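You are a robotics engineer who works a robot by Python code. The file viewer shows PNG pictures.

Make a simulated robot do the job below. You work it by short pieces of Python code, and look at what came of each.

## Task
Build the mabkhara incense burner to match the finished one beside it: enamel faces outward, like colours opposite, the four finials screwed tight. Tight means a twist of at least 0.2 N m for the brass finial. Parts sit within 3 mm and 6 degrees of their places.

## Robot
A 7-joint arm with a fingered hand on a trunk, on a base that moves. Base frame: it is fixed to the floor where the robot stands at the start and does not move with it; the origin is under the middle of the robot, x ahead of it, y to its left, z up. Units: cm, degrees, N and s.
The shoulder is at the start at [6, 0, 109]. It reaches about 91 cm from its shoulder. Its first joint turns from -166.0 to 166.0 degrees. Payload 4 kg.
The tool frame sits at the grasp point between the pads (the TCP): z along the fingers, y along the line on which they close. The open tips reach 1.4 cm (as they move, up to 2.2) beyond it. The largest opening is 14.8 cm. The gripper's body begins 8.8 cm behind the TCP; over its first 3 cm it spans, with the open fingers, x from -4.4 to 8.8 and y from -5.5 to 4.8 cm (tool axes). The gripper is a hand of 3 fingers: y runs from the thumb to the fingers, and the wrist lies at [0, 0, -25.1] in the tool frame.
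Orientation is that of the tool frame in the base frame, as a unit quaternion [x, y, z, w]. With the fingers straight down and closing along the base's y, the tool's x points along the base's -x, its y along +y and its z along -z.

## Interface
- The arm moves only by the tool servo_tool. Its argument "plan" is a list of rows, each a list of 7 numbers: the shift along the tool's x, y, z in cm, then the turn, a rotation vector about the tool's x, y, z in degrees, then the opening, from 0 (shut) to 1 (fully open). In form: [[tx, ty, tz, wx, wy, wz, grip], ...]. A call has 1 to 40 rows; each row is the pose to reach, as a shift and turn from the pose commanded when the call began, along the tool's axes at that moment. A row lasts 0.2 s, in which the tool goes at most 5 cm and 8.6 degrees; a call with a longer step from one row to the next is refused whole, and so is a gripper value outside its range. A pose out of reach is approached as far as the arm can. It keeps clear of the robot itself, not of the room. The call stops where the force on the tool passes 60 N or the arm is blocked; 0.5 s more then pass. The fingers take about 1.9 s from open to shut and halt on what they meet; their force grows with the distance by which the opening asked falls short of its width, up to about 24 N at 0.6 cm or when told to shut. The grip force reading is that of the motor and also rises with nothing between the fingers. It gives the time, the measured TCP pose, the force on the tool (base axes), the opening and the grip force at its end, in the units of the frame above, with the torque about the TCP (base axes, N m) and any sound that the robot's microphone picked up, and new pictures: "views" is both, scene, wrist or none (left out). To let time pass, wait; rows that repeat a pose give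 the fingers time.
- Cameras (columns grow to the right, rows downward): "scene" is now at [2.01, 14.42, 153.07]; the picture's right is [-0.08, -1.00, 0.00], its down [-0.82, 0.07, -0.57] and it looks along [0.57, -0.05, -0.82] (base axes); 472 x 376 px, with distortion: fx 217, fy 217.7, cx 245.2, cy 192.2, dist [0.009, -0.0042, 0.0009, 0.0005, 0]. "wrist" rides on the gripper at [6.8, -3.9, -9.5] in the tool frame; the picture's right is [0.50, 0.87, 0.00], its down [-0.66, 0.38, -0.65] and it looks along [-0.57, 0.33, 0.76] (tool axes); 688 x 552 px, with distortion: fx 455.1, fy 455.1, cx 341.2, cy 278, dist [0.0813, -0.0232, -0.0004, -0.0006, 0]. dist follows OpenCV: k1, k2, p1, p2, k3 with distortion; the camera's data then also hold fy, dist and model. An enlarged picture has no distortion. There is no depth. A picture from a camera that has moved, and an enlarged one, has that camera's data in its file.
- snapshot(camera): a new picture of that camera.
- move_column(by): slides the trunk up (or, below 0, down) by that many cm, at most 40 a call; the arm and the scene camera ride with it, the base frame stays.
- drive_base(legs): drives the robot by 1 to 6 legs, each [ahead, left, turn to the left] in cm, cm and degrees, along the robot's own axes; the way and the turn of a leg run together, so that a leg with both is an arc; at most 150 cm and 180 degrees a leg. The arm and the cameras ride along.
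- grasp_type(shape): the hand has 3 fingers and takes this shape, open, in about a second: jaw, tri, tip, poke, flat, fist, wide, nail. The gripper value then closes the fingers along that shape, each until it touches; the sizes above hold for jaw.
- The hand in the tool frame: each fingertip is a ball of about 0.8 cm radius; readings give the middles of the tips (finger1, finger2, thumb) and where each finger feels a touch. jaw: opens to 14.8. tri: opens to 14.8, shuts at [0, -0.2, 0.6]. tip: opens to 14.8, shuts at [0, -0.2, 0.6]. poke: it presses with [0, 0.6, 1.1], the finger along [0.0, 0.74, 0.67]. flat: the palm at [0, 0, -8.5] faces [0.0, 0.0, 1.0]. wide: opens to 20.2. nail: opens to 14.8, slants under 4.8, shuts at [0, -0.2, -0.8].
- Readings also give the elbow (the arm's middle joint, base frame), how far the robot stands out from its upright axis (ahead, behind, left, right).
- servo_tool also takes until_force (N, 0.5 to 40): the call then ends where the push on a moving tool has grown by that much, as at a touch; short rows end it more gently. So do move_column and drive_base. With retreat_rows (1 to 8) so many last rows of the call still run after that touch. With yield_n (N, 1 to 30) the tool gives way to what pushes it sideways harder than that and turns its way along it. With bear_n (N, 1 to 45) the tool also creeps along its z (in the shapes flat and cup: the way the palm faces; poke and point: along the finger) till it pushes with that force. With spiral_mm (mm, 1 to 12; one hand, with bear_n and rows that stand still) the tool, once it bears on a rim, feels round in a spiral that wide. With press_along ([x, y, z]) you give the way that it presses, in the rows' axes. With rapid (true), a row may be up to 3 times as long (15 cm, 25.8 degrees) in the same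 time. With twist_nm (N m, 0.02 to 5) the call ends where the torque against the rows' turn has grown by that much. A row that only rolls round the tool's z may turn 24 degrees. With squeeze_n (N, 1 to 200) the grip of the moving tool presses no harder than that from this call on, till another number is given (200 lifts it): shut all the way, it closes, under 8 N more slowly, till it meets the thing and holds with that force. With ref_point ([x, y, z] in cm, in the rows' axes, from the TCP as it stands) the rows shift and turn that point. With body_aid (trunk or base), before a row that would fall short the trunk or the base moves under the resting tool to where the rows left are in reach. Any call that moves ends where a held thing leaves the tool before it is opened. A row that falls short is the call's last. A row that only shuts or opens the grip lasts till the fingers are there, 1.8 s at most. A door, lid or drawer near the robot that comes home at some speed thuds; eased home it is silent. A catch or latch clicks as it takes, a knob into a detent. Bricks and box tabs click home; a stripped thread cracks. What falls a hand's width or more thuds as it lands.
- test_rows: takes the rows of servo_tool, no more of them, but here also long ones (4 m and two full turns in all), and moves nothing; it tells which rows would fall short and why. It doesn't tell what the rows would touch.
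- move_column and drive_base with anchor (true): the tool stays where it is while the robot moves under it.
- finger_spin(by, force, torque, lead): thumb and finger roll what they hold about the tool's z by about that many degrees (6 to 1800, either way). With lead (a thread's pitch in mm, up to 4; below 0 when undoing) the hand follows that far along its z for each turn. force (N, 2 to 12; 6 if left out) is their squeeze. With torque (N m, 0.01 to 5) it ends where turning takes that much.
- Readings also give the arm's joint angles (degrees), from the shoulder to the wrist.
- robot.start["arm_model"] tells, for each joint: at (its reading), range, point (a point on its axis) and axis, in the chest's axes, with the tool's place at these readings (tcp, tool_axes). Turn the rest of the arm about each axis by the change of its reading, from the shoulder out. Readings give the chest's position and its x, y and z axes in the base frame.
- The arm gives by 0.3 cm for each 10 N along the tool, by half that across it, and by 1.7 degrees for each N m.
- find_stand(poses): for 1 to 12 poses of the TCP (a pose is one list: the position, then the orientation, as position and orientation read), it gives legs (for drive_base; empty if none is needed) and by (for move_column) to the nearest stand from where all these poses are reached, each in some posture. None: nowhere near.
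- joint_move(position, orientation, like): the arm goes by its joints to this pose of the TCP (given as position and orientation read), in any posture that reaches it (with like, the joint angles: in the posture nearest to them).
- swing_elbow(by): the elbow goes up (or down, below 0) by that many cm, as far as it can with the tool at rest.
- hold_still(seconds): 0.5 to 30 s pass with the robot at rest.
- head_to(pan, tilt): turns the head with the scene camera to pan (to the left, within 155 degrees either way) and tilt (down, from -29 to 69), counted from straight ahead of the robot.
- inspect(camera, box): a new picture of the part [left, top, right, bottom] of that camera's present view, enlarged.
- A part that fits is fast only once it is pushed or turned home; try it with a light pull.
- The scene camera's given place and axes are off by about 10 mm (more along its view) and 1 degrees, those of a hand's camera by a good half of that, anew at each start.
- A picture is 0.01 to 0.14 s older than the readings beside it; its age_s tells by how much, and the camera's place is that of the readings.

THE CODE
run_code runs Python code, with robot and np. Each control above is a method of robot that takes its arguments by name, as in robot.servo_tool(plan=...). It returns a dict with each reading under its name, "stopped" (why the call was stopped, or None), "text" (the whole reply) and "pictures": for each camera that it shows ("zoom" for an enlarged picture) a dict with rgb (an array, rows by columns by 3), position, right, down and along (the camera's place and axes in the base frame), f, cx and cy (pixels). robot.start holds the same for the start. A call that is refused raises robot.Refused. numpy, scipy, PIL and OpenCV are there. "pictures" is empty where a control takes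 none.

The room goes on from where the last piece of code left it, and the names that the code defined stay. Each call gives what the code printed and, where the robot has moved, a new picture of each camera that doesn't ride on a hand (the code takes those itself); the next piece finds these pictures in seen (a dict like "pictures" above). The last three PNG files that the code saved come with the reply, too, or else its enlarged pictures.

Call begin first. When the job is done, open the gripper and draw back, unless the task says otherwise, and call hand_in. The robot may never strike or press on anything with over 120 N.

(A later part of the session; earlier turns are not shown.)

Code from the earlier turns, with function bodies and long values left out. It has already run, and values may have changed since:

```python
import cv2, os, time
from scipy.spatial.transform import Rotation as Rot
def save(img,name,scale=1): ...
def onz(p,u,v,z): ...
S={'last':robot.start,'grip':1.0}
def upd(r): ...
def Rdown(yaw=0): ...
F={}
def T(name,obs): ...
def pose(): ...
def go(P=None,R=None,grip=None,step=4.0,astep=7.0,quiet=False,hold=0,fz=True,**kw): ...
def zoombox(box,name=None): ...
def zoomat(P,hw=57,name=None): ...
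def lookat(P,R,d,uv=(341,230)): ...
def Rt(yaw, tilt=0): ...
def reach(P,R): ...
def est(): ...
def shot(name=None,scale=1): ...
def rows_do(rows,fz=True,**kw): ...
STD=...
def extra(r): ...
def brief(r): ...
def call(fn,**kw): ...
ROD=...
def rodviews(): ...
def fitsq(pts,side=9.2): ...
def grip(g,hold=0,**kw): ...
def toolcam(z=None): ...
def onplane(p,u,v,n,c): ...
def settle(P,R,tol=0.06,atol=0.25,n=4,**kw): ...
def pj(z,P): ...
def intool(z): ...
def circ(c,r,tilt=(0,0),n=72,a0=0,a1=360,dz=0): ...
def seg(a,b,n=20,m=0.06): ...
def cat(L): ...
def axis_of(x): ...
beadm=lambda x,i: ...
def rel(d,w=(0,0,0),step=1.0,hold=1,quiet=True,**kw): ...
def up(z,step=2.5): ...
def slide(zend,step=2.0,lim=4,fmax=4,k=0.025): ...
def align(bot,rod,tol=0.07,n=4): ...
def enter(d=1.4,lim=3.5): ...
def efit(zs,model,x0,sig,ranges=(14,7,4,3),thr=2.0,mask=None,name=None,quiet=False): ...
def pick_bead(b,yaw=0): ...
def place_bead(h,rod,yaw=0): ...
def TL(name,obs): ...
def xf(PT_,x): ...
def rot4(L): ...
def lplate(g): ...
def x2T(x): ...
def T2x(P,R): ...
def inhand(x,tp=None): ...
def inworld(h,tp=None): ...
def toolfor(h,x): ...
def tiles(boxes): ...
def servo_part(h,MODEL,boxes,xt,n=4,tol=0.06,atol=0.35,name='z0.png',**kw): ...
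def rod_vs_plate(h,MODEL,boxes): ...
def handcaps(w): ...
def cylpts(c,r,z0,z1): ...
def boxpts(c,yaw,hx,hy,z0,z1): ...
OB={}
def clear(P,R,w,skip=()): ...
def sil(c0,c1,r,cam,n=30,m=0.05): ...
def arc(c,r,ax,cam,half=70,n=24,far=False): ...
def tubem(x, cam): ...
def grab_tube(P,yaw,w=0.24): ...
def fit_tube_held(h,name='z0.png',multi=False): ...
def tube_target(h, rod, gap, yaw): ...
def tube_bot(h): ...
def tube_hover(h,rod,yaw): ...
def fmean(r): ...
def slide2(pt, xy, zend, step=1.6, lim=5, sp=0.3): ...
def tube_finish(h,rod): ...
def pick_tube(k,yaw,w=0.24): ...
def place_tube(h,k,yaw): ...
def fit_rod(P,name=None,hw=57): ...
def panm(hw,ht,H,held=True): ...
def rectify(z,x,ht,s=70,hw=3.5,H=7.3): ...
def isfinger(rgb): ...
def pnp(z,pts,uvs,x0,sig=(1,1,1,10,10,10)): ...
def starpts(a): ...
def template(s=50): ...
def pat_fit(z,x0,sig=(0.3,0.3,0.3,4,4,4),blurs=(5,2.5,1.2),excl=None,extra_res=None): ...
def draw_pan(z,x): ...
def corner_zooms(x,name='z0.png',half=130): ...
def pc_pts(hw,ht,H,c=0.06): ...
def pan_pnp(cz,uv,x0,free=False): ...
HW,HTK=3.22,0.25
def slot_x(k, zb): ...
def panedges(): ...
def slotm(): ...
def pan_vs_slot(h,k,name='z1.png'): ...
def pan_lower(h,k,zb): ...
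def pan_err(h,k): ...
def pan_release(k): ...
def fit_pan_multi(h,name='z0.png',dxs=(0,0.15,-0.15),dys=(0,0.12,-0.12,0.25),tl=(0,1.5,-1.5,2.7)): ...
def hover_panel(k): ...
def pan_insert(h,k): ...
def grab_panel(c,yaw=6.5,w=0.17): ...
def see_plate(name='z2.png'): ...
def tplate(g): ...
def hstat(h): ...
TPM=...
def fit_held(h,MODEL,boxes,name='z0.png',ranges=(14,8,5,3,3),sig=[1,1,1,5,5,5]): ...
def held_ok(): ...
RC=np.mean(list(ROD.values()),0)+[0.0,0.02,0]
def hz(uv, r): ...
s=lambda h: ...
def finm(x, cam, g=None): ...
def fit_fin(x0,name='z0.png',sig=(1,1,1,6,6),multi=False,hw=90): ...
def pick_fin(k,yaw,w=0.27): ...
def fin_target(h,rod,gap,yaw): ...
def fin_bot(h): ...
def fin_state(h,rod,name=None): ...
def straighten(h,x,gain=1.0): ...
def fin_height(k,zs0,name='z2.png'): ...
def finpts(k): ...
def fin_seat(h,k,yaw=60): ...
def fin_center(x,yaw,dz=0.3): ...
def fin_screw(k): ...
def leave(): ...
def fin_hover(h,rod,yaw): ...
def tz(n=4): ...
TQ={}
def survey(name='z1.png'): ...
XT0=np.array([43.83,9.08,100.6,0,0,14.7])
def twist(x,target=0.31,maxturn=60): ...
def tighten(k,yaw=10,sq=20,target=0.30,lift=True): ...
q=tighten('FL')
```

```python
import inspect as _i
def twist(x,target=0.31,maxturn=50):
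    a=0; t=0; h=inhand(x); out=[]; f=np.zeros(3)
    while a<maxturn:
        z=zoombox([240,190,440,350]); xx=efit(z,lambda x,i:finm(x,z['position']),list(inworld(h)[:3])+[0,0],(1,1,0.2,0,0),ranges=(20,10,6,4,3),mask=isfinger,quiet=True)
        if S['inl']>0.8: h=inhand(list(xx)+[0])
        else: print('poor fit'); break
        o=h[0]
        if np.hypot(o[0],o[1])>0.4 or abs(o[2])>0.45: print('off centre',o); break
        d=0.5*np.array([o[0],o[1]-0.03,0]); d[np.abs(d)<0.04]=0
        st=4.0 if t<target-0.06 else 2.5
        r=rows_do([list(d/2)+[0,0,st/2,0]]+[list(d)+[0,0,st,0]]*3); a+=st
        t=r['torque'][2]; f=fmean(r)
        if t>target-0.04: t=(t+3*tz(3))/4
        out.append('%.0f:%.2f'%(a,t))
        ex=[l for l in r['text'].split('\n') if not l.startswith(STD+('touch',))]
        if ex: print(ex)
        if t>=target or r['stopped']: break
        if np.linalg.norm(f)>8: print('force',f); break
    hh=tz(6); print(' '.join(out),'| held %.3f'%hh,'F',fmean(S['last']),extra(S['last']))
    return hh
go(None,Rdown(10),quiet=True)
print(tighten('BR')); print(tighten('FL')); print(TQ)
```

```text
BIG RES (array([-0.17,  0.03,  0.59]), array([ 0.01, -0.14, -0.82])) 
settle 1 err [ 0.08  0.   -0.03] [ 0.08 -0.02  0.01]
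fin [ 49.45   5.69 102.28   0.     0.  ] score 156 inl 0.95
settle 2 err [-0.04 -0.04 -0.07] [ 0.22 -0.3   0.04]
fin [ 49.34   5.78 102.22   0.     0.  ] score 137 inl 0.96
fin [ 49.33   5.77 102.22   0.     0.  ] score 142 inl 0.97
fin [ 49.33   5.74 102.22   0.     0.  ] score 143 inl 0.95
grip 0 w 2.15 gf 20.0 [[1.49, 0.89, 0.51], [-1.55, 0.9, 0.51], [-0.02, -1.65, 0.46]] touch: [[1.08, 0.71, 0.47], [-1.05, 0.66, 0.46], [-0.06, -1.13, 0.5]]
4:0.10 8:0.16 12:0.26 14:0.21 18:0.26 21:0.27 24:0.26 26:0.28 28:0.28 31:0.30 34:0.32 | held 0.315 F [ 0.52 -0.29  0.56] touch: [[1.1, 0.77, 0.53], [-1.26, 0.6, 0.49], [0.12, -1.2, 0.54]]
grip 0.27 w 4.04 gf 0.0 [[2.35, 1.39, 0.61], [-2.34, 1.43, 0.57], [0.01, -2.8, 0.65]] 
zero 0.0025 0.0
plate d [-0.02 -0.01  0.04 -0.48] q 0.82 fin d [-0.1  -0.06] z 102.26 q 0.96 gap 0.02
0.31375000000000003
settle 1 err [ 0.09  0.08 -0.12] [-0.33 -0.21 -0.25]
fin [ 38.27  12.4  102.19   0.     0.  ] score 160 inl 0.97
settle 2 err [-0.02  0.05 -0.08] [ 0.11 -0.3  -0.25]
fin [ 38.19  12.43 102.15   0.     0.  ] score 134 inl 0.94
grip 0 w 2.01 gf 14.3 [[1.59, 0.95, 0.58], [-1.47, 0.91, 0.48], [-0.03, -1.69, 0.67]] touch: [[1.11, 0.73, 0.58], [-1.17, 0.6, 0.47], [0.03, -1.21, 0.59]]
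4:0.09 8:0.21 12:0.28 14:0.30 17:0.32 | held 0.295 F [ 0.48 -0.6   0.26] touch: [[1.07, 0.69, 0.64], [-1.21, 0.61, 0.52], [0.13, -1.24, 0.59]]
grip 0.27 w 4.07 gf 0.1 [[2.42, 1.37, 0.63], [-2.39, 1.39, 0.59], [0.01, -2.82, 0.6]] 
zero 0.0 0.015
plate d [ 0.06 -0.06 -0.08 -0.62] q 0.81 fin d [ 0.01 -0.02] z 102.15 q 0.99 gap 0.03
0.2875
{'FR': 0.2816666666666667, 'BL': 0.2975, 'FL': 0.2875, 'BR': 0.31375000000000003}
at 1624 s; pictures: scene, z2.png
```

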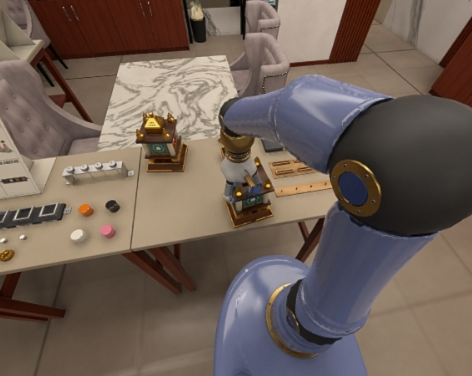

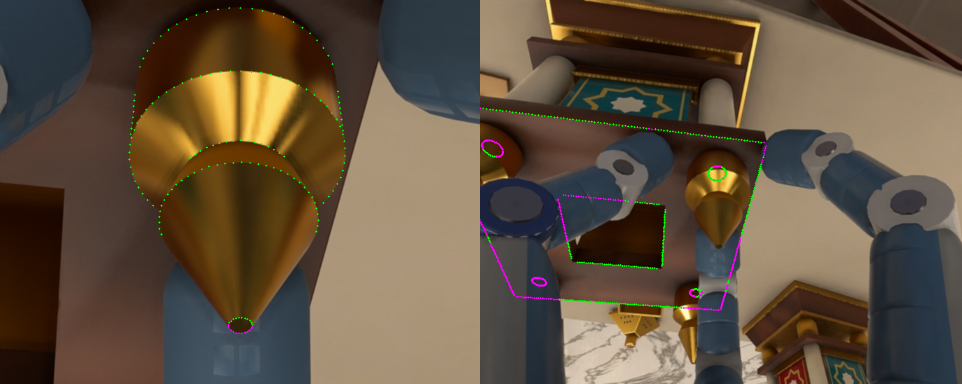

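```python
rel([0,0,4],step=1); up(112)
ps=robot.start['pictures']['scene']
for zz in (90,80,60,30): print(zz,onz(ps,280,255,zz),onz(ps,222,300,zz))
q=lambda R:[float(v) for v in R.as_quat()]
print(robot.find_stand(poses=[[79.3,15.6,89]+q(Rdown(0)),[79.3,15.6,97]+q(Rdown(0)),[69,14.6,88]+q(Rdown(0)),[43.8,9,104]+q(Rdown(0)),[43.8,9,112]+q(Rdown(0))])['text'])
go([40,-12,112],Rdown(0),grip=0.9,quiet=True)
R=Rt(75,-8); P=np.array([32,-30,108]); print(reach(P,R))
go([34,-28,110],Rdown(20),quiet=True); R=Rt(-150,-10); print(reach([30,35,110],R))
```

```text
90 [22.29  2.43 90.  ] [11.79 19.71 90.  ]
80 [25.5   0.53 80.  ] [13.34 20.55 80.  ]
60 [31.93 -3.27 60.  ] [16.44 22.23 60.  ]
30 [41.58 -8.97 30.  ] [21.09 24.75 30.  ]
legs: [[22.5, 15.0, 0.0]]
by: -20.0
every row is in reach
every row is in reach
at 1629 s; pictures: scene
```

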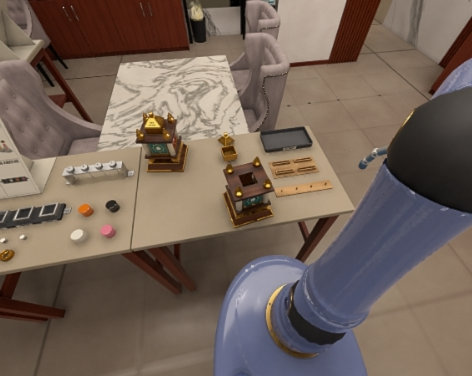

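```python
R=Rdown(62); P=np.array([27,-45,104]); print(reach(P,R))
go([33,-40,110],Rdown(20),quiet=True)
print(S['last']['joint angles'])
if reach(P,R).startswith('every'):
    go(P,R,hold=2); G0=shot('w0.png'); print(S['last']['joint angles'])
```

```text
every row is in reach
[40.1, 23.2, -22.6, 80.9, 9.1, 77.5, -173.1]
t1632 pos [ 26.93 -45.   104.22] yaw 61.9 tilt [-0.2  -0.24] F [-0.53, -0.4, 1.01] T [0.01, 0.01, 0.03] w 13.25 gf 0.1 
[109.9, 68.7, 100.0, 85.2, -69.5, 101.2, -172.7]
at 1632 s; pictures: scene, w0.png
```

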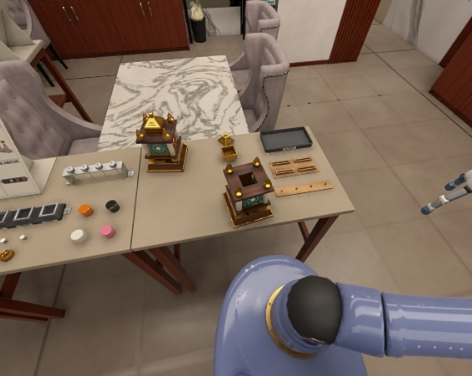

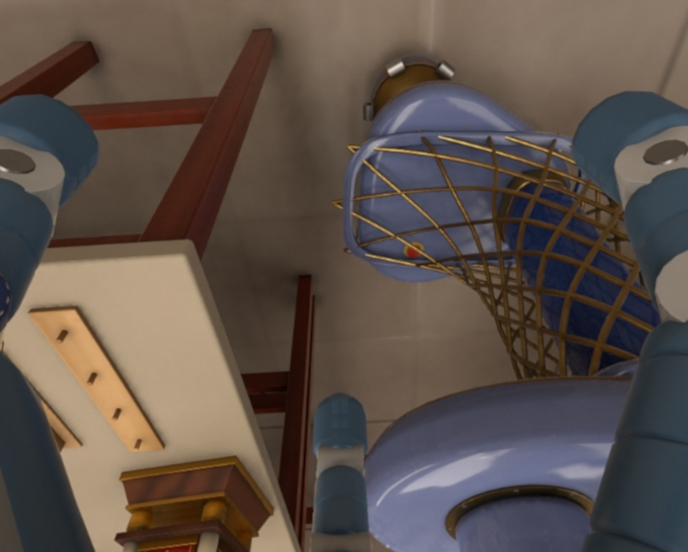

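```python
print(S['last']['elbow'],S['last']['stands out'])
for y in (0,-3): print('dome',onplane(G0,366,480,[0,1,0],y))
print('base front',onplane(G0,333,203,[0,1,0],0),'wheel',onz(G0,365,112,4))
print('legs',onz(G0,262,30,0),onz(G0,305,276,0),onz(G0,85,42,0))
print('table edge',onz(G0,190,240,85),onz(G0,295,545,85))
go([33,-40,110],Rdown(0),hold=1); print(S['last']['joint angles'],S['last']['elbow'])
go([40,-25,114],Rdown(-30),hold=1); print(S['last']['joint angles'],S['last']['elbow'])
```

```text
[-1.17, -30.54, 121.78] [34.9, 28.5, 32.8, 55.8]
dome [22.6   0.   88.21]
dome [22.86 -3.   89.66]
base front [26.77  0.   25.78] wheel [ 19.3  -12.07   4.  ]
legs [ 42.92 -27.78   0.  ] [35.44 43.41  0.  ] [ 82.09 -23.72   0.  ]
table edge [ 38.09 -32.3   85.  ] [32.19 28.02 85.  ]
t1635 pos [ 33.04 -39.91 109.83] yaw -0.1 tilt [-0.   -0.27] F [-0.2, -0.1, -0.5] T [0.01, 0.01, 0.01] w 13.25 gf 0.2 
[102.7, 53.4, 92.0, 81.9, -54.1, 96.4, -107.9] [3.7, -26.92, 129.41]
t1636 pos [ 39.94 -25.15 114.27] yaw -30.0 tilt [0.32 0.25] F [0.4, -1.0, 0.0] T [0.0, -0.01, 0.04] w 13.25 gf 0.1 
[95.2, 39.2, 93.5, 89.6, -38.9, 92.2, -62.8] [7.66, -21.23, 135.09]
at 1636 s; pictures: scene
```

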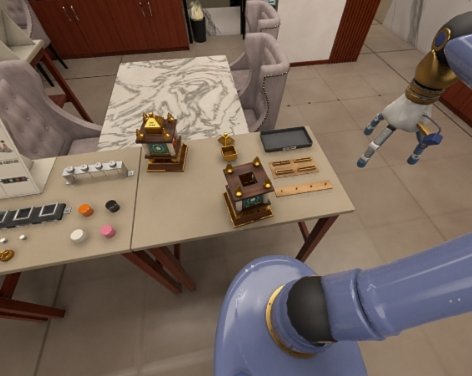

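```python
r=call('swing_elbow',by=8); print(r['joint angles'],r['elbow'])
r=upd(robot.drive_base(legs=[[0,12,0],[6,0,0]],until_force=5)); est(); print(r['text'])
```

```text
t1637 pos [ 39.96 -25.01 114.26] yaw -29.8 tilt [0.19 0.3 ] F [-0.4, 0.0, -0.5] T [0.0, -0.01, -0.01] w 13.25 gf 0.1 out of reach, approached as far as the arm can: row 1
[84.3, 17.5, 60.0, 89.6, -14.8, 81.7, -83.5] [10.35, -11.35, 140.5]
t: 1641.8
position: [46.06, -12.98, 114.23]
orientation: [0.257, 0.966, 0.003, 0.0]
contact_force: [0.0, 0.1, 0.0]
torque: [0.05, 0.03, -0.01]
grip_width: 13.25
grip_force: 0.0
shape: tip
fingertips: [[6.31, 3.68, 0.62], [-6.52, 3.66, 0.64], [0.06, -7.51, 0.52]]
joint angles: [84.4, 17.5, 60.2, 89.7, -15.0, 81.7, -83.3]
elbow: [16.5, 0.49, 140.44]
trunk travel left (down, up): [-52.5, 6.5]
robot x, y, heading: [6.56, 12.01, 0.2]
stands out: [48.7, 33.7, 32.8, 32.8]
chest position: [6.22, 12.0, 109.02]
chest axes: [[1.0, 0.0007, -0.0007], [-0.0007, 1.0, 0.0], [0.0007, 0.0, 1.0]]
head pan, tilt: [-4.8, 55.4]
at 1642 s; pictures: scene
```

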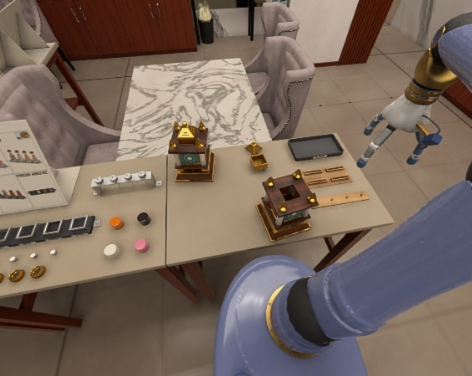

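```python
def see_top(name='z0.png',x0=None):
    z=zoomat([XT0[0],XT0[1],100.6],190); best=None
    for dx,dy in [(0,0),(.4,0),(-.4,0),(0,.4),(0,-.4)]:
        x=efit(z,lambda x,_:xf(TPM,x),XT0+[dx,dy,0,0,0,0],[1,1,.3,0,0,3],ranges=(20,10,6,4,3),mask=isfinger,quiet=True)
        n=np.all(S['ims'][0]==[0,255,0],axis=-1).sum()/5*S['inl']
        if best is None or n>best[0]: best=(n,x,S['ims'][0])
    print('top',best[1],int(best[0])); 
    if name: save(best[2],name,0.7)
    return best[1]
go([44,6,113],Rdown(-14.7),grip=0.8,quiet=True)
R=Rt(-14.7,10); go(lookat([XT0[0],XT0[1],100.6],R,25,uv=(341,215)),R,hold=3)
XT1=see_top()
go([56,12,112],Rdown(-30),quiet=True); go([65,13,101],Rdown(-30),hold=3,step=3); print(S['last']['joint angles'])
BW2=[zoomat([74,15,87],150,'z1.png')]
go([69,7,100],Rdown(30),hold=3,step=3)
BW2.append(zoomat([74,15,87],150,'z2.png'))
```

```text
t1644 pos [ 40.97   8.34 112.4 ] yaw -14.5 tilt [-9.63 -2.46] F [-0.35, 0.24, -0.25] T [-0.01, -0.04, 0.03] w 11.6 gf 0.1 
top [ 43.86   9.13 100.54   0.     0.    14.16] 581
t1647 pos [ 65.51  13.06 101.03] yaw -29.9 tilt [ 0.56 -0.09] F [0.26, 0.06, 0.03] T [-0.01, 0.01, 0.03] w 11.6 gf 0.0 
[144.6, -47.3, 119.9, 78.1, 40.9, 76.8, -85.1]
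t1650 pos [ 68.93   7.02 100.  ] yaw 30.1 tilt [-0.22  0.16] F [0.06, -0.18, -0.27] T [0.01, 0.04, 0.04] w 11.6 gf 0.0
at 1650 s; pictures: scene, z0.png, z1.png, z2.png
```

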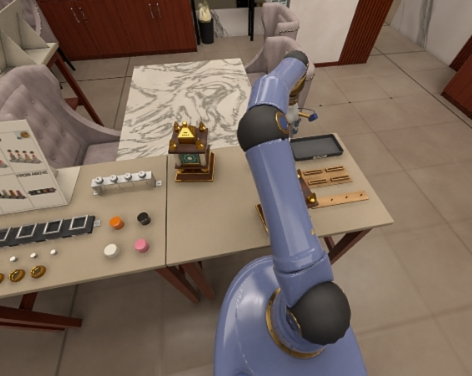

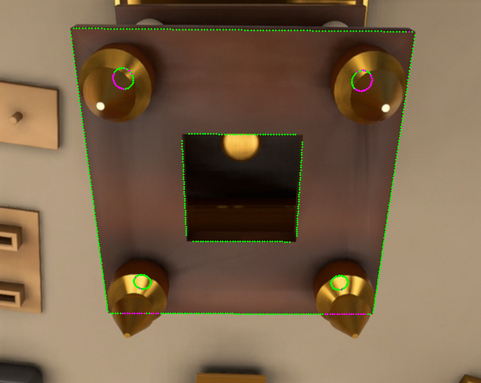

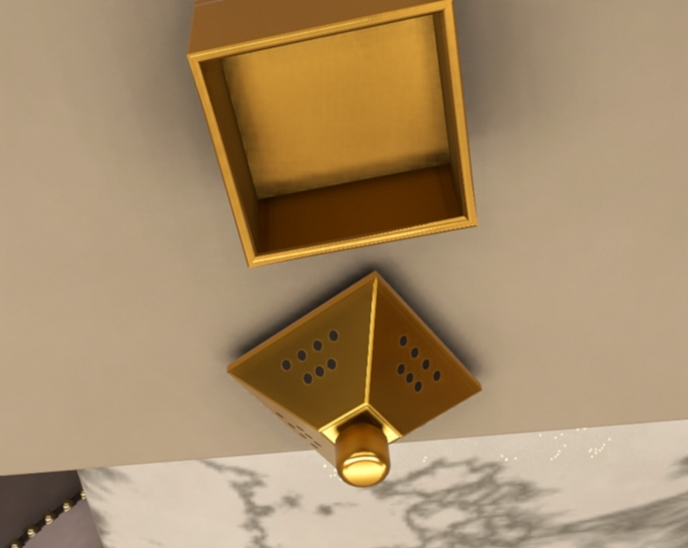

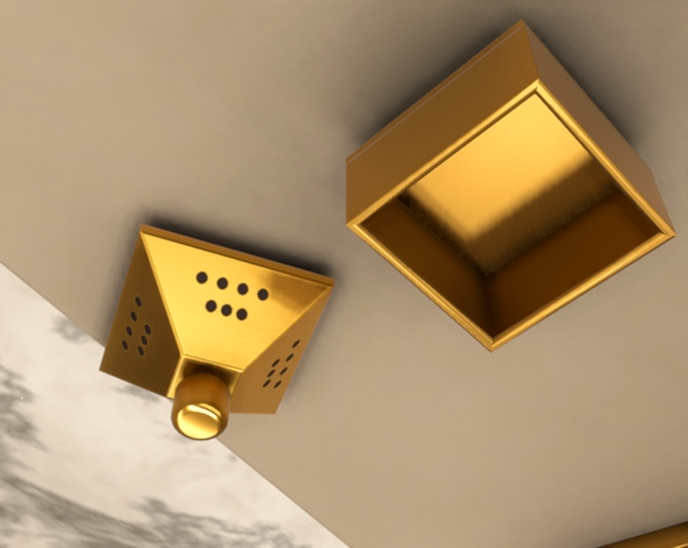

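```python
a_,b_=BW2
T('bFR',[(a_,187,55),(b_,539,79)]);T('bBR',[(a_,250,267),(b_,346,225)]);T('bBL',[(a_,478,225),(b_,492,353)])
T('bFRin',[(a_,200,64),(b_,537,93)]);T('bBRin',[(a_,256,255),(b_,360,224)])
T('bfloor',[(a_,259,200),(b_,398,197)])
T('l1',[(a_,375,274),(b_,333,286)]);T('l2',[(a_,227,371),(b_,139,232)]);T('l3',[(a_,482,389),(b_,275,414)])
T('ltop1',[(a_,366,405),(b_,243,369)]);T('ltop2',[(a_,321,433),(b_,182,355)]);T('lknob',[(a_,363,469),(b_,199,419)])
s_=np.dot(F['lknob']-b_['position'],b_['along'])/b_['f']; print('knob dia',58*s_)
go([62,5,110],Rdown(0),quiet=True); go([48,-10,124],Rdown(0),quiet=False); print(S['last']['joint angles'],S['last']['elbow'])
```

```text
bFR [66.69 11.16 89.03] [0.01 0.01]
bBR [72.38 12.4  88.98] [0.01 0.01]
bBL [71.14 18.05 89.01] [0.02 0.02]
bFRin [66.87 11.43 89.07] [0. 0.]
bBRin [72.07 12.57 88.93] [0.03 0.03]
bfloor [70.99 12.7  88.24] [0.14 0.14]
l1 [74.94 15.98 85.85] [0.07 0.07]
l2 [78.61 11.5  85.91] [0.05 0.05]
l3 [79.44 19.65 85.87] [0.02 0.02]
ltop1 [77.76 15.66 88.32] [0.04 0.04]
ltop2 [78.94 14.36 88.28] [0.03 0.03]
lknob [79.01 15.54 89.73] [0.02 0.02]
knob dia 1.6061931945994037
t1653 pos [ 48.11  -9.81 124.08] yaw -0.1 tilt [-0.06  0.01] F [-1.1, -0.8, -0.3] T [0.04, -0.01, -0.02] w 11.6 gf 0.1 
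[161.6, -26.0, 102.0, 70.1, 26.0, 102.6, -142.0] [27.83, 13.56, 138.96]
at 1653 s; pictures: scene
```

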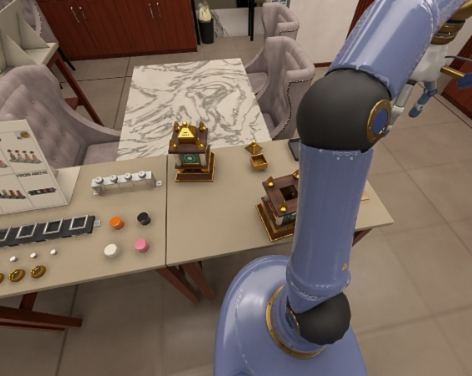

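```python
r=call('joint_move',position=[48,-10,124],orientation=q(Rdown(0)),like=[30,25,0,70,0,90,-120]); print(r['joint angles'],r['elbow'])
BOWL=np.array([68.92,14.6,89.0,0,0,12.3]); LID=np.array([79.02,15.56,85.87,0,0,39.2])
for P,R in [([68.9,14.6,88.4],Rdown(12)),([68.9,14.6,100],Rdown(12)),([79,15.5,89.6],Rdown(0)),([79,15.5,89.6],Rot.from_euler('y',-6,degrees=True)*Rdown(0)),([79,15.5,89.6],Rot.from_euler('y',-10,degrees=True)*Rdown(0)),([79,15.5,94],Rot.from_euler('y',-10,degrees=True)*Rdown(0))]:
    print(P,R.apply([0,0,1]),reach(P,R))
```

```text
t1657 pos [ 48.04 -10.04 123.96] yaw -0.0 tilt [ 0.11 -0.17] F [0.5, -1.0, 0.4] T [0.01, -0.02, -0.02] w 11.6 gf 0.1 
[39.9, 12.0, 10.7, 70.6, -2.3, 97.4, -119.7] [20.78, 5.83, 141.3]
[68.9, 14.6, 88.4] [ 0.  0. -1.] every row is in reach
[68.9, 14.6, 100] [ 0.  0. -1.] every row is in reach
[79, 15.5, 89.6] [ 0.  0. -1.] would fall short: row 1 (row 1: the arm is stretched; short by 1.1 cm and 0.0 degrees; no clear posture reaches the last pose from here; it does with the base 10.0 cm ahead and 0.0 to the left; it does with the tool turned by [0.0, -15.0, 0.0] degrees about the base axes; with body_aid the robot looks for a place from which the rows are in reach)
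[79, 15.5, 89.6] [ 0.1   0.   -0.99] every row is in reach
[79, 15.5, 89.6] [ 0.17  0.   -0.98] every row is in reach
[79, 15.5, 94] [ 0.17  0.   -0.98] every row is in reach
at 1657 s; pictures: scene
```

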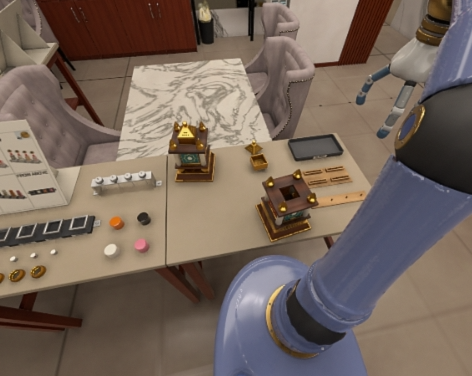

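```python
def bowlm(hs=2.9,hi=2.68,H=3.0):
    L=rot4([seg([hs,-hs,-0.03],[hs,hs,-0.03],40),seg([hi,-hi,-0.03],[hi,hi,-0.03],40)])
    return cat(L)
R=Rdown(12.3); G=np.array([BOWL[0],BOWL[1],88.3])-R.apply([0,0.15,0])
go([60,10,112],R,grip=0.57,quiet=True); go(G+[0,0,6],R,hold=3,quiet=True,step=3)
z=zoomat(BOWL[:3],130)
x=efit(z,lambda x,_:xf(bowlm(x[6],x[7]),x),list(BOWL)+[2.9,2.68],[.5,.5,0,0,0,3,.1,.1],ranges=(8,5,3,3),mask=isfinger,name='z0.png')
BM=bowlm(x[6],x[7]); BOWL[:2]=(BOWL[:2]+x[:2])/2
G=np.array([BOWL[0],BOWL[1],88.3])-R.apply([0,0.15,0])
settle(G+[0,0,3.5],R,tol=0.1,n=2)
r=go(G,R,step=0.5,until_force=3,hold=2)
if not r['stopped']:
    settle(G,R,tol=0.1,n=2); grip(0,hold=8,squeeze_n=12); brief(S['last']); _=shot('w0.png')
```

```text
fit [68.938, 14.565, 89.0, 0.0, 0.0, 12.176, 2.882, 2.695] n 314 inl 0.73 med 0.48
settle 1 err [-0.05  0.07  0.02] [0.01 0.06 0.21]
t1664 pos [69.27 14.32 88.34] yaw 12.5 tilt [-0.09  0.02] F [-0.27, 0.08, 0.19] T [0.0, 0.01, 0.01] w 8.41 gf 0.0 
settle 1 err [-0.03  0.14 -0.04] [-0.02 -0.13 -0.02]
grip 0 w 5.68 gf 12.2 [[3.46, 1.92, 0.49], [-3.33, 1.87, 0.58], [-0.02, -3.2, 0.5]] touch: [[2.98, 1.89, 0.42], [-2.81, 1.9, 0.62], [0.03, -2.65, 0.45]]
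t1668 pos [68.93 14.58 88.21] yaw 12.3 tilt [ 0.12 -0.03] F [0.06, -0.08, 0.14] T [0.0, 0.03, 0.04] w 5.68 gf 12.2 touch: [[2.98, 1.89, 0.42], [-2.81, 1.9, 0.62], [0.03, -2.65, 0.45]]
at 1668 s; pictures: scene, z0.png, w0.png
```

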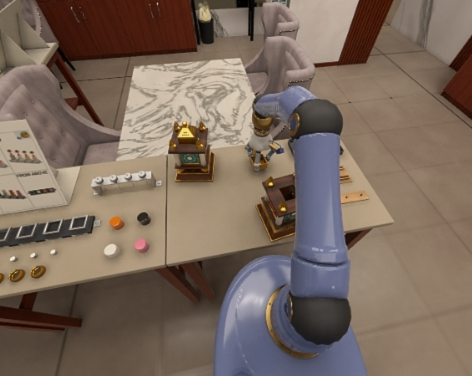

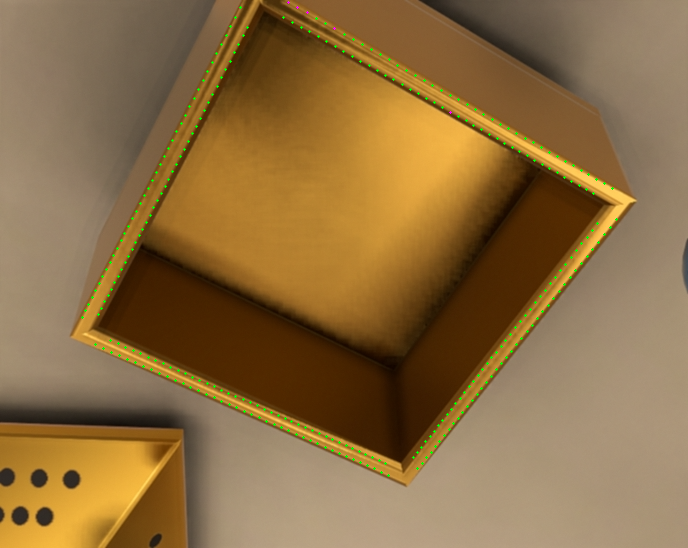

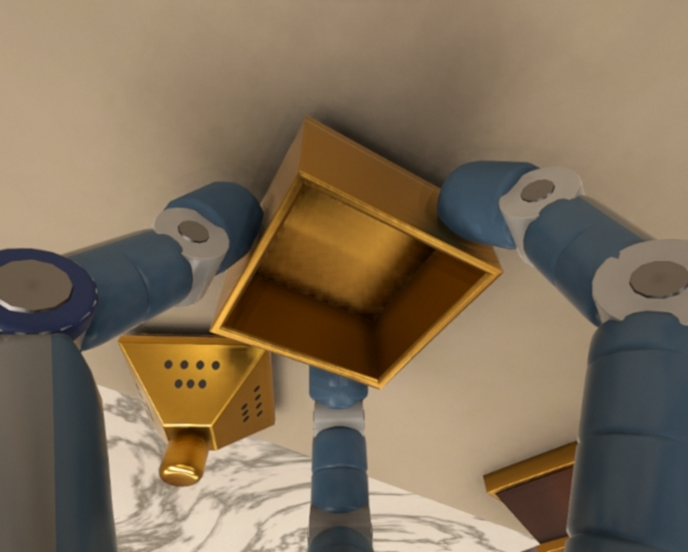

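```python
BM=bowlm(2.89,2.69); BB=[[190,130,520,394]]
HB,x=fit_held(inhand(BOWL),BM,BB,ranges=(12,7,4,3),name=None); print(hstat(HB))
for d,st in (([0,0,0.8],0.25),([-2,-1,0],0.6),([-2,1,0],1.2),([1,0,0.5],1.2)):
    r=rel(d,step=st,hold=3)
    if r['grip_width']<5 or r['stopped']: brief(r); break
    HB,x=fit_held(HB,BM,BB,ranges=(12,7,4,3),name='z0.png'); print(hstat(HB),r['grip_width'],r['grip_force'],extra(r),fmean(r))
```

```text
fit [68.763, 14.56, 89.258, -2.014, 1.575, 12.833] n 290 inl 0.58 med 0.95
[-0.17  0.02  1.05 -1.58  2.08  0.55]
fit [68.821, 14.575, 90.298, -0.433, 1.931, 13.28] n 293 inl 0.69 med 0.73
[-0.17  0.11  1.1   0.04  2.13  0.98] 5.65 12.1 touch: [[2.88, 1.96, 0.59], [-2.86, 2.04, 0.58], [-0.07, -2.45, 0.52]] [ 0.1  -0.18 -1.47]
fit [66.76, 13.677, 90.245, -1.245, 2.123, 13.09] n 295 inl 0.68 med 0.72
[-0.26  0.15  1.18 -0.73  2.49  0.78] 5.63 12.6 touch: [[3.01, 2.12, 0.65], [-2.74, 2.0, 0.61], [0.01, -2.48, 0.51]] [-0.26 -0.05 -1.23]
fit [64.519, 14.698, 90.148, -1.534, 2.141, 13.088] n 295 inl 0.66 med 0.78
[-0.27  0.19  1.2  -1.01  2.58  0.82] 5.68 11.5 touch: [[3.01, 2.1, 0.62], [-2.8, 1.99, 0.65], [-0.05, -2.48, 0.5]] [-0.19 -0.05 -1.29]
fit [65.599, 14.766, 90.611, -1.49, 2.161, 12.943] n 293 inl 0.67 med 0.80
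[-0.27  0.18  1.19 -0.93  2.59  0.66] 5.67 11.7 touch: [[2.91, 2.04, 0.62], [-2.77, 2.0, 0.65], [-0.03, -2.45, 0.48]] [ 0.19 -0.01 -1.47]
at 1674 s; pictures: scene, z0.png
```

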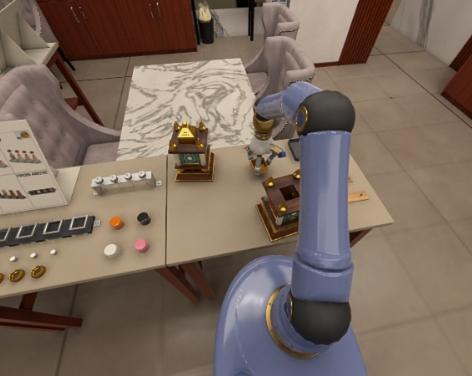

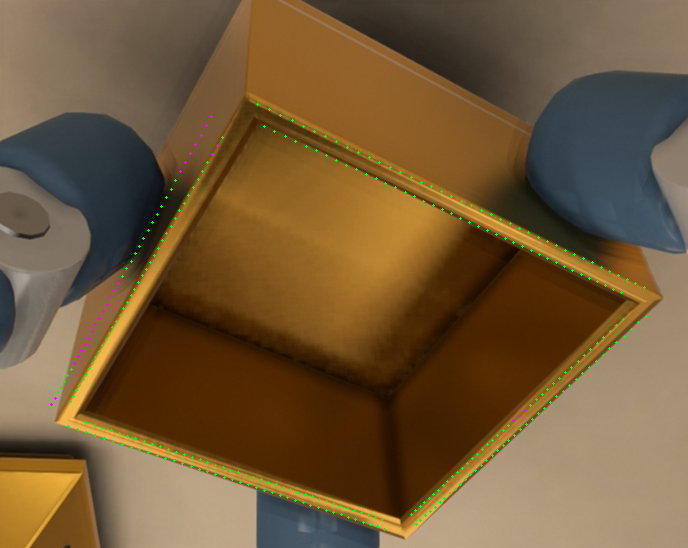

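```python
HB=(np.array([0,0.45,-0.8]),Rdown(0).inv())
r=go([64,14.5,100],None,step=1.2,quiet=True); r=go([62,14,109.8],None,step=1.2,quiet=True)
XT0=np.array([43.87,9.1,100.6,0,0,14.15])
P,R=toolfor(HB,[XT0[0],XT0[1],110.5,0,0,XT0[5]]); r=go(P,R,step=1.5,hold=3)
zb=zoombox([190,100,530,400]); save(zb['rgb'],'z0.png',1.5); _=shot('w0.png')
```

```text
t1681 pos [ 43.99   8.83 109.78] yaw 14.3 tilt [-0.24  0.17] F [-0.39, 0.24, -1.81] T [-0.03, 0.0, -0.01] w 5.52 gf 12.3 touch: [[2.99, 2.03, 0.56], [-2.75, 1.99, 0.62], [-0.01, -2.32, 0.49]]
at 1681 s; pictures: scene, z0.png, w0.png
```

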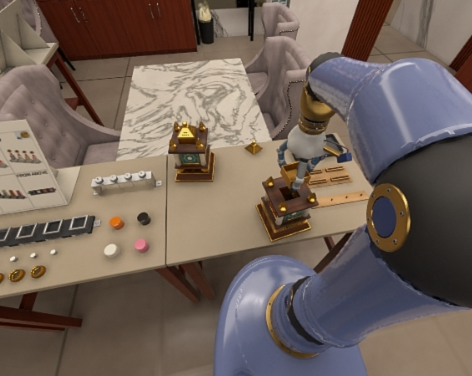

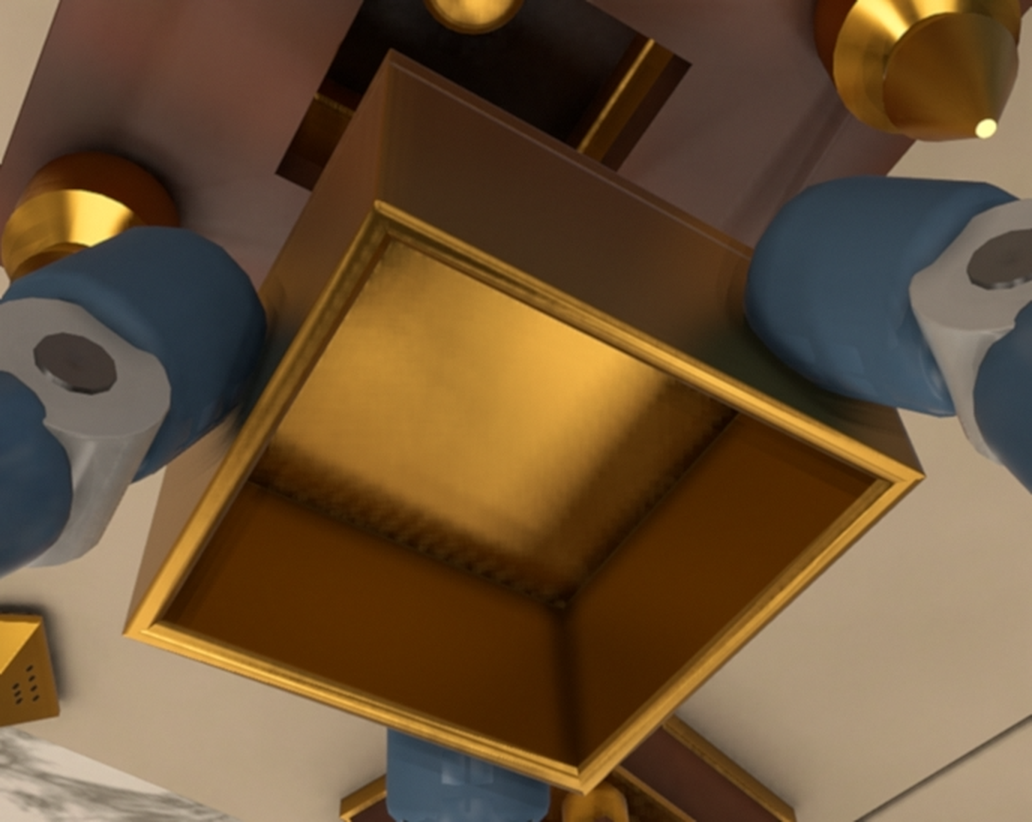

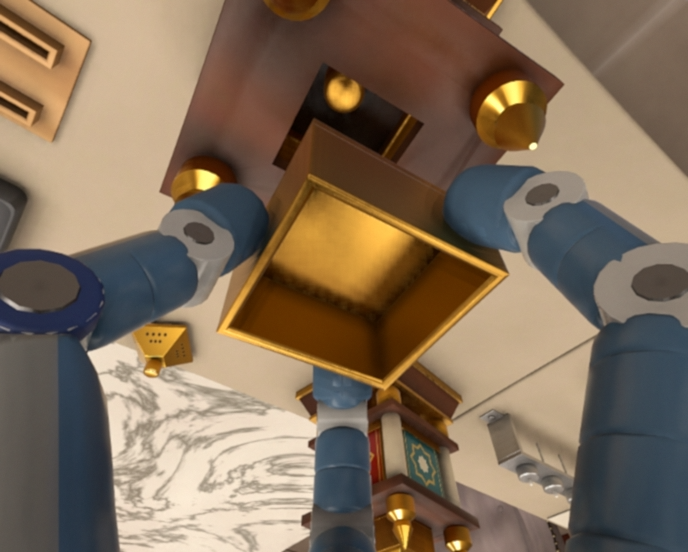

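```python
BP=[[-2.9,-2.9,-.04],[-2.9,2.9,-.04],[2.9,2.9,-.04],[2.9,-2.9,-.04],[-2.9,-2.9,-2.96]]
uv=(np.array([(378,201),(925,477),(583,796),(123,633),(392,48)])+0.5)/1.5-0.5
x=pnp(zb,BP,uv,inworld(HB)); HB=inhand(x); print(hstat(HB))
BM=cat([seg([2.9,-2.9,-.04],[2.9,2.9,-.04],50),seg([-2.9,2.9,-.04],[2.9,2.9,-.04],50),seg([-2.9,-2.9,-.04],[-2.9,2.9,-.04],40),seg([-2.9,-2.9,-.04],[2.9,-2.9,-.04],40),seg([-2.9,-2.9,-2.96],[-2.9,2.9,-2.96],40),seg([-2.9,-2.9,-2.96],[2.9,-2.9,-2.96],40)])
BB=[[190,100,530,400]]
HB,x=fit_held(HB,BM,BB,ranges=(4,3,3),name='z0.png',sig=[.2,.2,.2,2,2,2]); print(hstat(HB))
z2=zoombox([120,0,600,300]); xp=efit(z2,lambda x,_:xf(TPM,x),XT0,[.3,.3,0,0,0,1],ranges=(8,5,3,3),mask=isfinger,name='z1.png')
```

```text
pnp [ 43.8    9.21 110.71  -0.26   0.61  13.8 ] rms 0.87
[-0.1   0.42  0.93 -0.33  0.47 -0.49]
fit [43.776, 9.197, 110.725, -0.533, 0.735, 13.895] n 235 inl 0.82 med 0.52
[-0.12  0.42  0.94 -0.56  0.65 -0.4 ]
fit [43.832, 9.158, 100.6, 0.0, 0.0, 14.309] n 447 inl 0.64 med 0.70
at 1681 s; pictures: z0.png, z1.png
```

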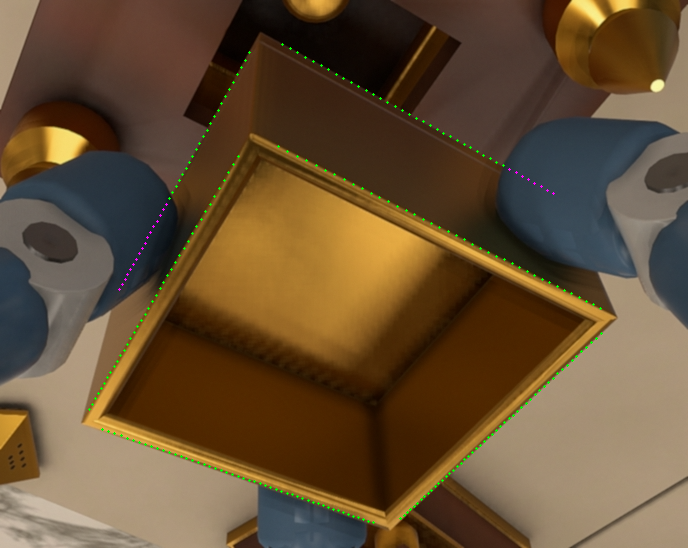

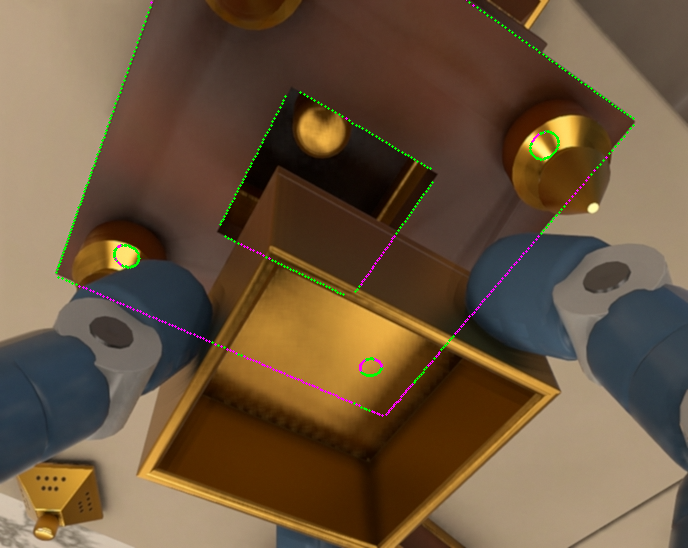

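```python
XT0=np.array([43.85,9.12,100.6,0,0,14.2])
for k,(a,b_) in {'FR':(-1,-1),'FL':(-1,1),'BR':(1,-1),'BL':(1,1)}.items():
    ROD[k][:2]=(XT0[:3]+Rot.from_euler('z',XT0[5],degrees=True).apply([4.61*a,4.61*b_,0]))[:2]; OB['fin'+k]=finpts(k)
xt=np.array([XT0[0],XT0[1],105.15,0,0,XT0[5]])
P,R=toolfor(HB,xt-[0,0,1.55,0,0,0]); print(clear(P,R,6.5,skip=('top',)),clear(P,R,7.4,skip=('top',)))
P,R=toolfor(HB,xt+[0,0,4,0,0,0]); go(P,R,quiet=True,hold=2,step=1)
for i in range(5):
    P,R=toolfor(HB,xt); r=go(P,R,quiet=True,hold=2,step=0.45,until_force=2.5)
    if r['stopped']: brief(r); break
    HB,x=fit_held(HB,BM,BB,name=None,ranges=(5,4,3),sig=[.2,.2,.2,2,2,2]); e=x-xt; print('  err',e)
    if np.hypot(*e[:2])<0.07 and np.abs(e[3:]).max()<0.5: break
if not r['stopped']:
    r=rel([0,0,-2.0],step=0.08,until_force=2.5,hold=3,quiet=False)
    HB,x=fit_held(HB,BM,BB,ranges=(8,5,4,3),sig=[.2,.2,.2,2,2,2]); print(x)
```

```text
(0.68, 'finBL') (0.55, 'finBL')
fit [43.688, 9.128, 104.901, -0.111, 0.259, 14.525] n 235 inl 0.87 med 0.33
  err [-0.16  0.01 -0.25 -0.11  0.26  0.33]
fit [43.828, 9.029, 105.091, -0.249, -0.293, 13.984] n 234 inl 0.84 med 0.39
  err [-0.02 -0.09 -0.06 -0.25 -0.29 -0.22]
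fit [44.007, 9.29, 105.091, 0.337, 0.233, 14.512] n 235 inl 0.85 med 0.35
  err [ 0.16  0.17 -0.06  0.34  0.23  0.31]
fit [43.743, 9.022, 105.224, -0.159, -0.24, 14.051] n 238 inl 0.82 med 0.39
  err [-0.11 -0.1   0.07 -0.16 -0.24 -0.15]
fit [43.996, 9.19, 105.162, -0.209, 0.236, 14.077] n 235 inl 0.83 med 0.37
  err [ 0.15  0.07  0.01 -0.21  0.24 -0.12]
t1693 pos [ 44.16   8.77 102.82] yaw 14.4 tilt [0.34 0.5 ] F [-2.2, 0.4, -0.8] T [-0.01, 0.05, 0.04] w 5.3 gf 11.3 touch: [[3.01, 2.01, 0.61], [-2.81, 1.84, 0.59], [-0.01, -2.48, 0.48]] | stopped in row 22: the force on the tool changed by as much as was asked; the commanded pose now lies on the row's line, as far along as the tool got
fit [44.003, 9.171, 103.633, 0.363, -1.226, 13.808] n 224 inl 0.88 med 0.27
[ 44.     9.17 103.63   0.36  -1.23  13.81]
at 1693 s; pictures: scene, z0.png
```

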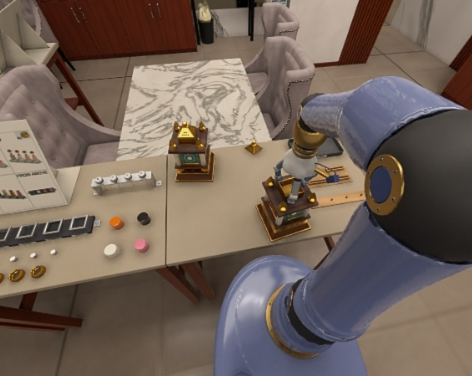

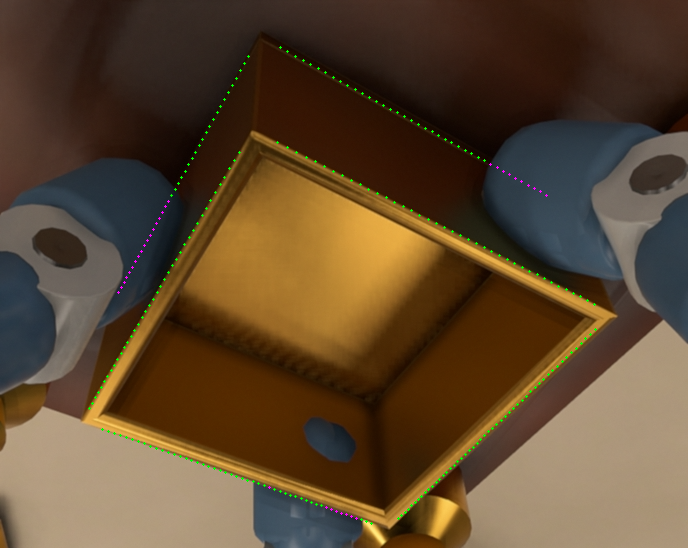

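```python
rel([-0.1,0,0],quiet=False)
grip(0.49,hold=3); brief(S['last'])
r=rel([0,0,3.5],step=0.4,until_force=3,quiet=False)
if not r['stopped']:
    up(111); R=Rt(-15.8,8); go(lookat([XT0[0],XT0[1],102],R,24,uv=(341,215)),R,grip=0.8,hold=3)
    XT1=see_top(None)
    z=zoomat([XT0[0],XT0[1],102.5],150)
    XB=efit(z,lambda x,_:xf(bowlm(2.885,2.69),x),[XT0[0],XT0[1],103.6,0,0,14.2],[.5,.5,.3,2,2,3],ranges=(5,4,3,3),mask=isfinger,name='z0.png')
```

```text
t1694 pos [ 44.03   8.8  102.76] yaw 14.4 tilt [0.3  0.51] F [0.3, -1.4, 0.5] T [-0.02, 0.03, -0.02] w 5.3 gf 12.1 touch: [[2.99, 1.95, 0.61], [-2.81, 1.73, 0.68], [-0.07, -2.51, 0.47]]
grip 0.49 w 7.2 gf 0.0 [[3.91, 2.22, 0.57], [-3.76, 2.18, 0.6], [-0.01, -4.4, 0.57]] 
t1696 pos [ 44.     8.81 102.74] yaw 14.4 tilt [0.31 0.53] F [0.11, -0.27, 0.33] T [-0.04, -0.01, 0.0] w 7.2 gf 0.0 
t1698 pos [ 44.16   8.71 106.42] yaw 14.4 tilt [0.38 0.54] F [1.2, 0.0, 0.5] T [-0.01, 0.01, 0.01] w 7.2 gf 0.1 
t1700 pos [ 41.1    8.41 112.66] yaw -15.2 tilt [-7.59 -1.93] F [-0.41, 0.23, 0.31] T [0.02, -0.02, -0.01] w 11.83 gf 0.0 
top [ 43.78   9.03 100.6    0.     0.    14.12] 374
fit [43.942, 9.135, 103.572, 0.822, -0.01, 13.906] n 310 inl 0.83 med 0.30
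at 1700 s; pictures: scene, z0.png
```

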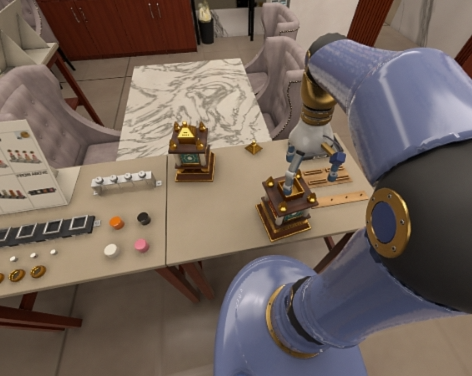

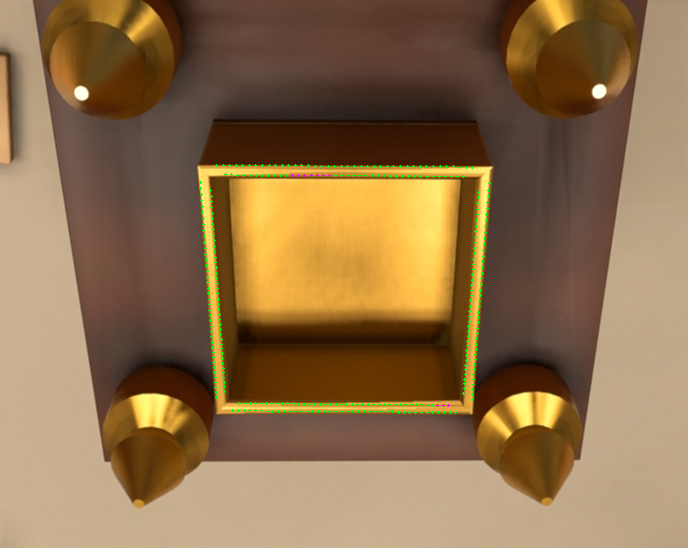

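```python
tips=np.array([onz(z,*uv,104.815) for uv in [(81,93),(599,91),(547,501),(139,503)]]); print(fitsq(tips))
cs=np.array([onz(z,*uv,103.56) for uv in [(198,167),(492,168),(474,414),(216,413)]]); print(fitsq(cs))
print('base edge',[Rot.from_euler('z',-14.1,degrees=True).apply(onz(z,*uv,100.64)-tips.mean(0)) for uv in [(214,122),(478,123)]])
print(Rot.from_euler('z',-14.1,degrees=True).apply(cs.mean(0)-tips.mean(0)))
```

```text
(array([ 43.86,   9.07, 104.81]), np.float64(14.273592613449395), array([9.23, 9.22, 9.23, 9.21]))
(array([ 43.98,   9.17, 103.56]), np.float64(13.885045870720518), array([5.82, 5.8 , 5.86, 5.82]))
base edge [array([-2.76, -2.82, -4.17]), array([-2.73,  3.03, -4.17])]
[ 0.14  0.07 -1.25]
at 1700 s; pictures: none, as the robot has not moved
```

```python
XT0=np.array([43.85,9.08,100.6,0,0,14.2]); XBn=np.array([43.98,9.17,103.6,0,0,13.9])
R=Rdown(14.0); G=np.array([XBn[0],XBn[1],102.85])-R.apply([0,0.4,0])
go([G[0],G[1],111],R,grip=0.5,quiet=True,hold=3); go(G+[0,0,4],R,quiet=True,hold=1,step=2); settle(G+[0,0,3.5],R,tol=0.1,n=2)
r=go(G,R,step=0.4,until_force=3,hold=2)
def bowl_rel():
    global HB
    HB,x=fit_held(HB,BM,BB,ranges=(7,5,4,3),sig=[.3,.3,.1,0,0,2],name='z0.png')
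    z2=zoombox([0,0,688,552]); xp=efit(z2,lambda x,_:xf(TPO,x),XT0,[.3,.3,0,0,0,1],ranges=(5,4,3,3),mask=isfinger,name='z1.png')
    print('bowl - plate',(x-xp)[[0,1,2,5]]); return x-xp
TPO=cat(rot4([seg([6.402,-6.402,0],[6.402,6.402,0],110,0.01)]))
if not r['stopped']:
    HB=inhand(XBn); d=bowl_rel()
```

```text
settle 1 err [ 0.07 -0.02  0.02] [-0.4   0.33 -0.28]
t1707 pos [ 44.22   8.84 102.76] yaw 14.2 tilt [0.04 0.16] F [-0.06, -0.33, 0.16] T [0.03, 0.05, -0.02] w 7.39 gf 0.2 
fit [43.955, 9.126, 103.636, 0.0, 0.0, 13.768] n 250 inl 0.80 med 0.52
fit [43.865, 9.027, 100.6, 0.0, 0.0, 14.051] n 287 inl 0.82 med 0.47
bowl - plate [ 0.09  0.1   3.04 -0.28]
at 1707 s; pictures: scene, z0.png, z1.png
```

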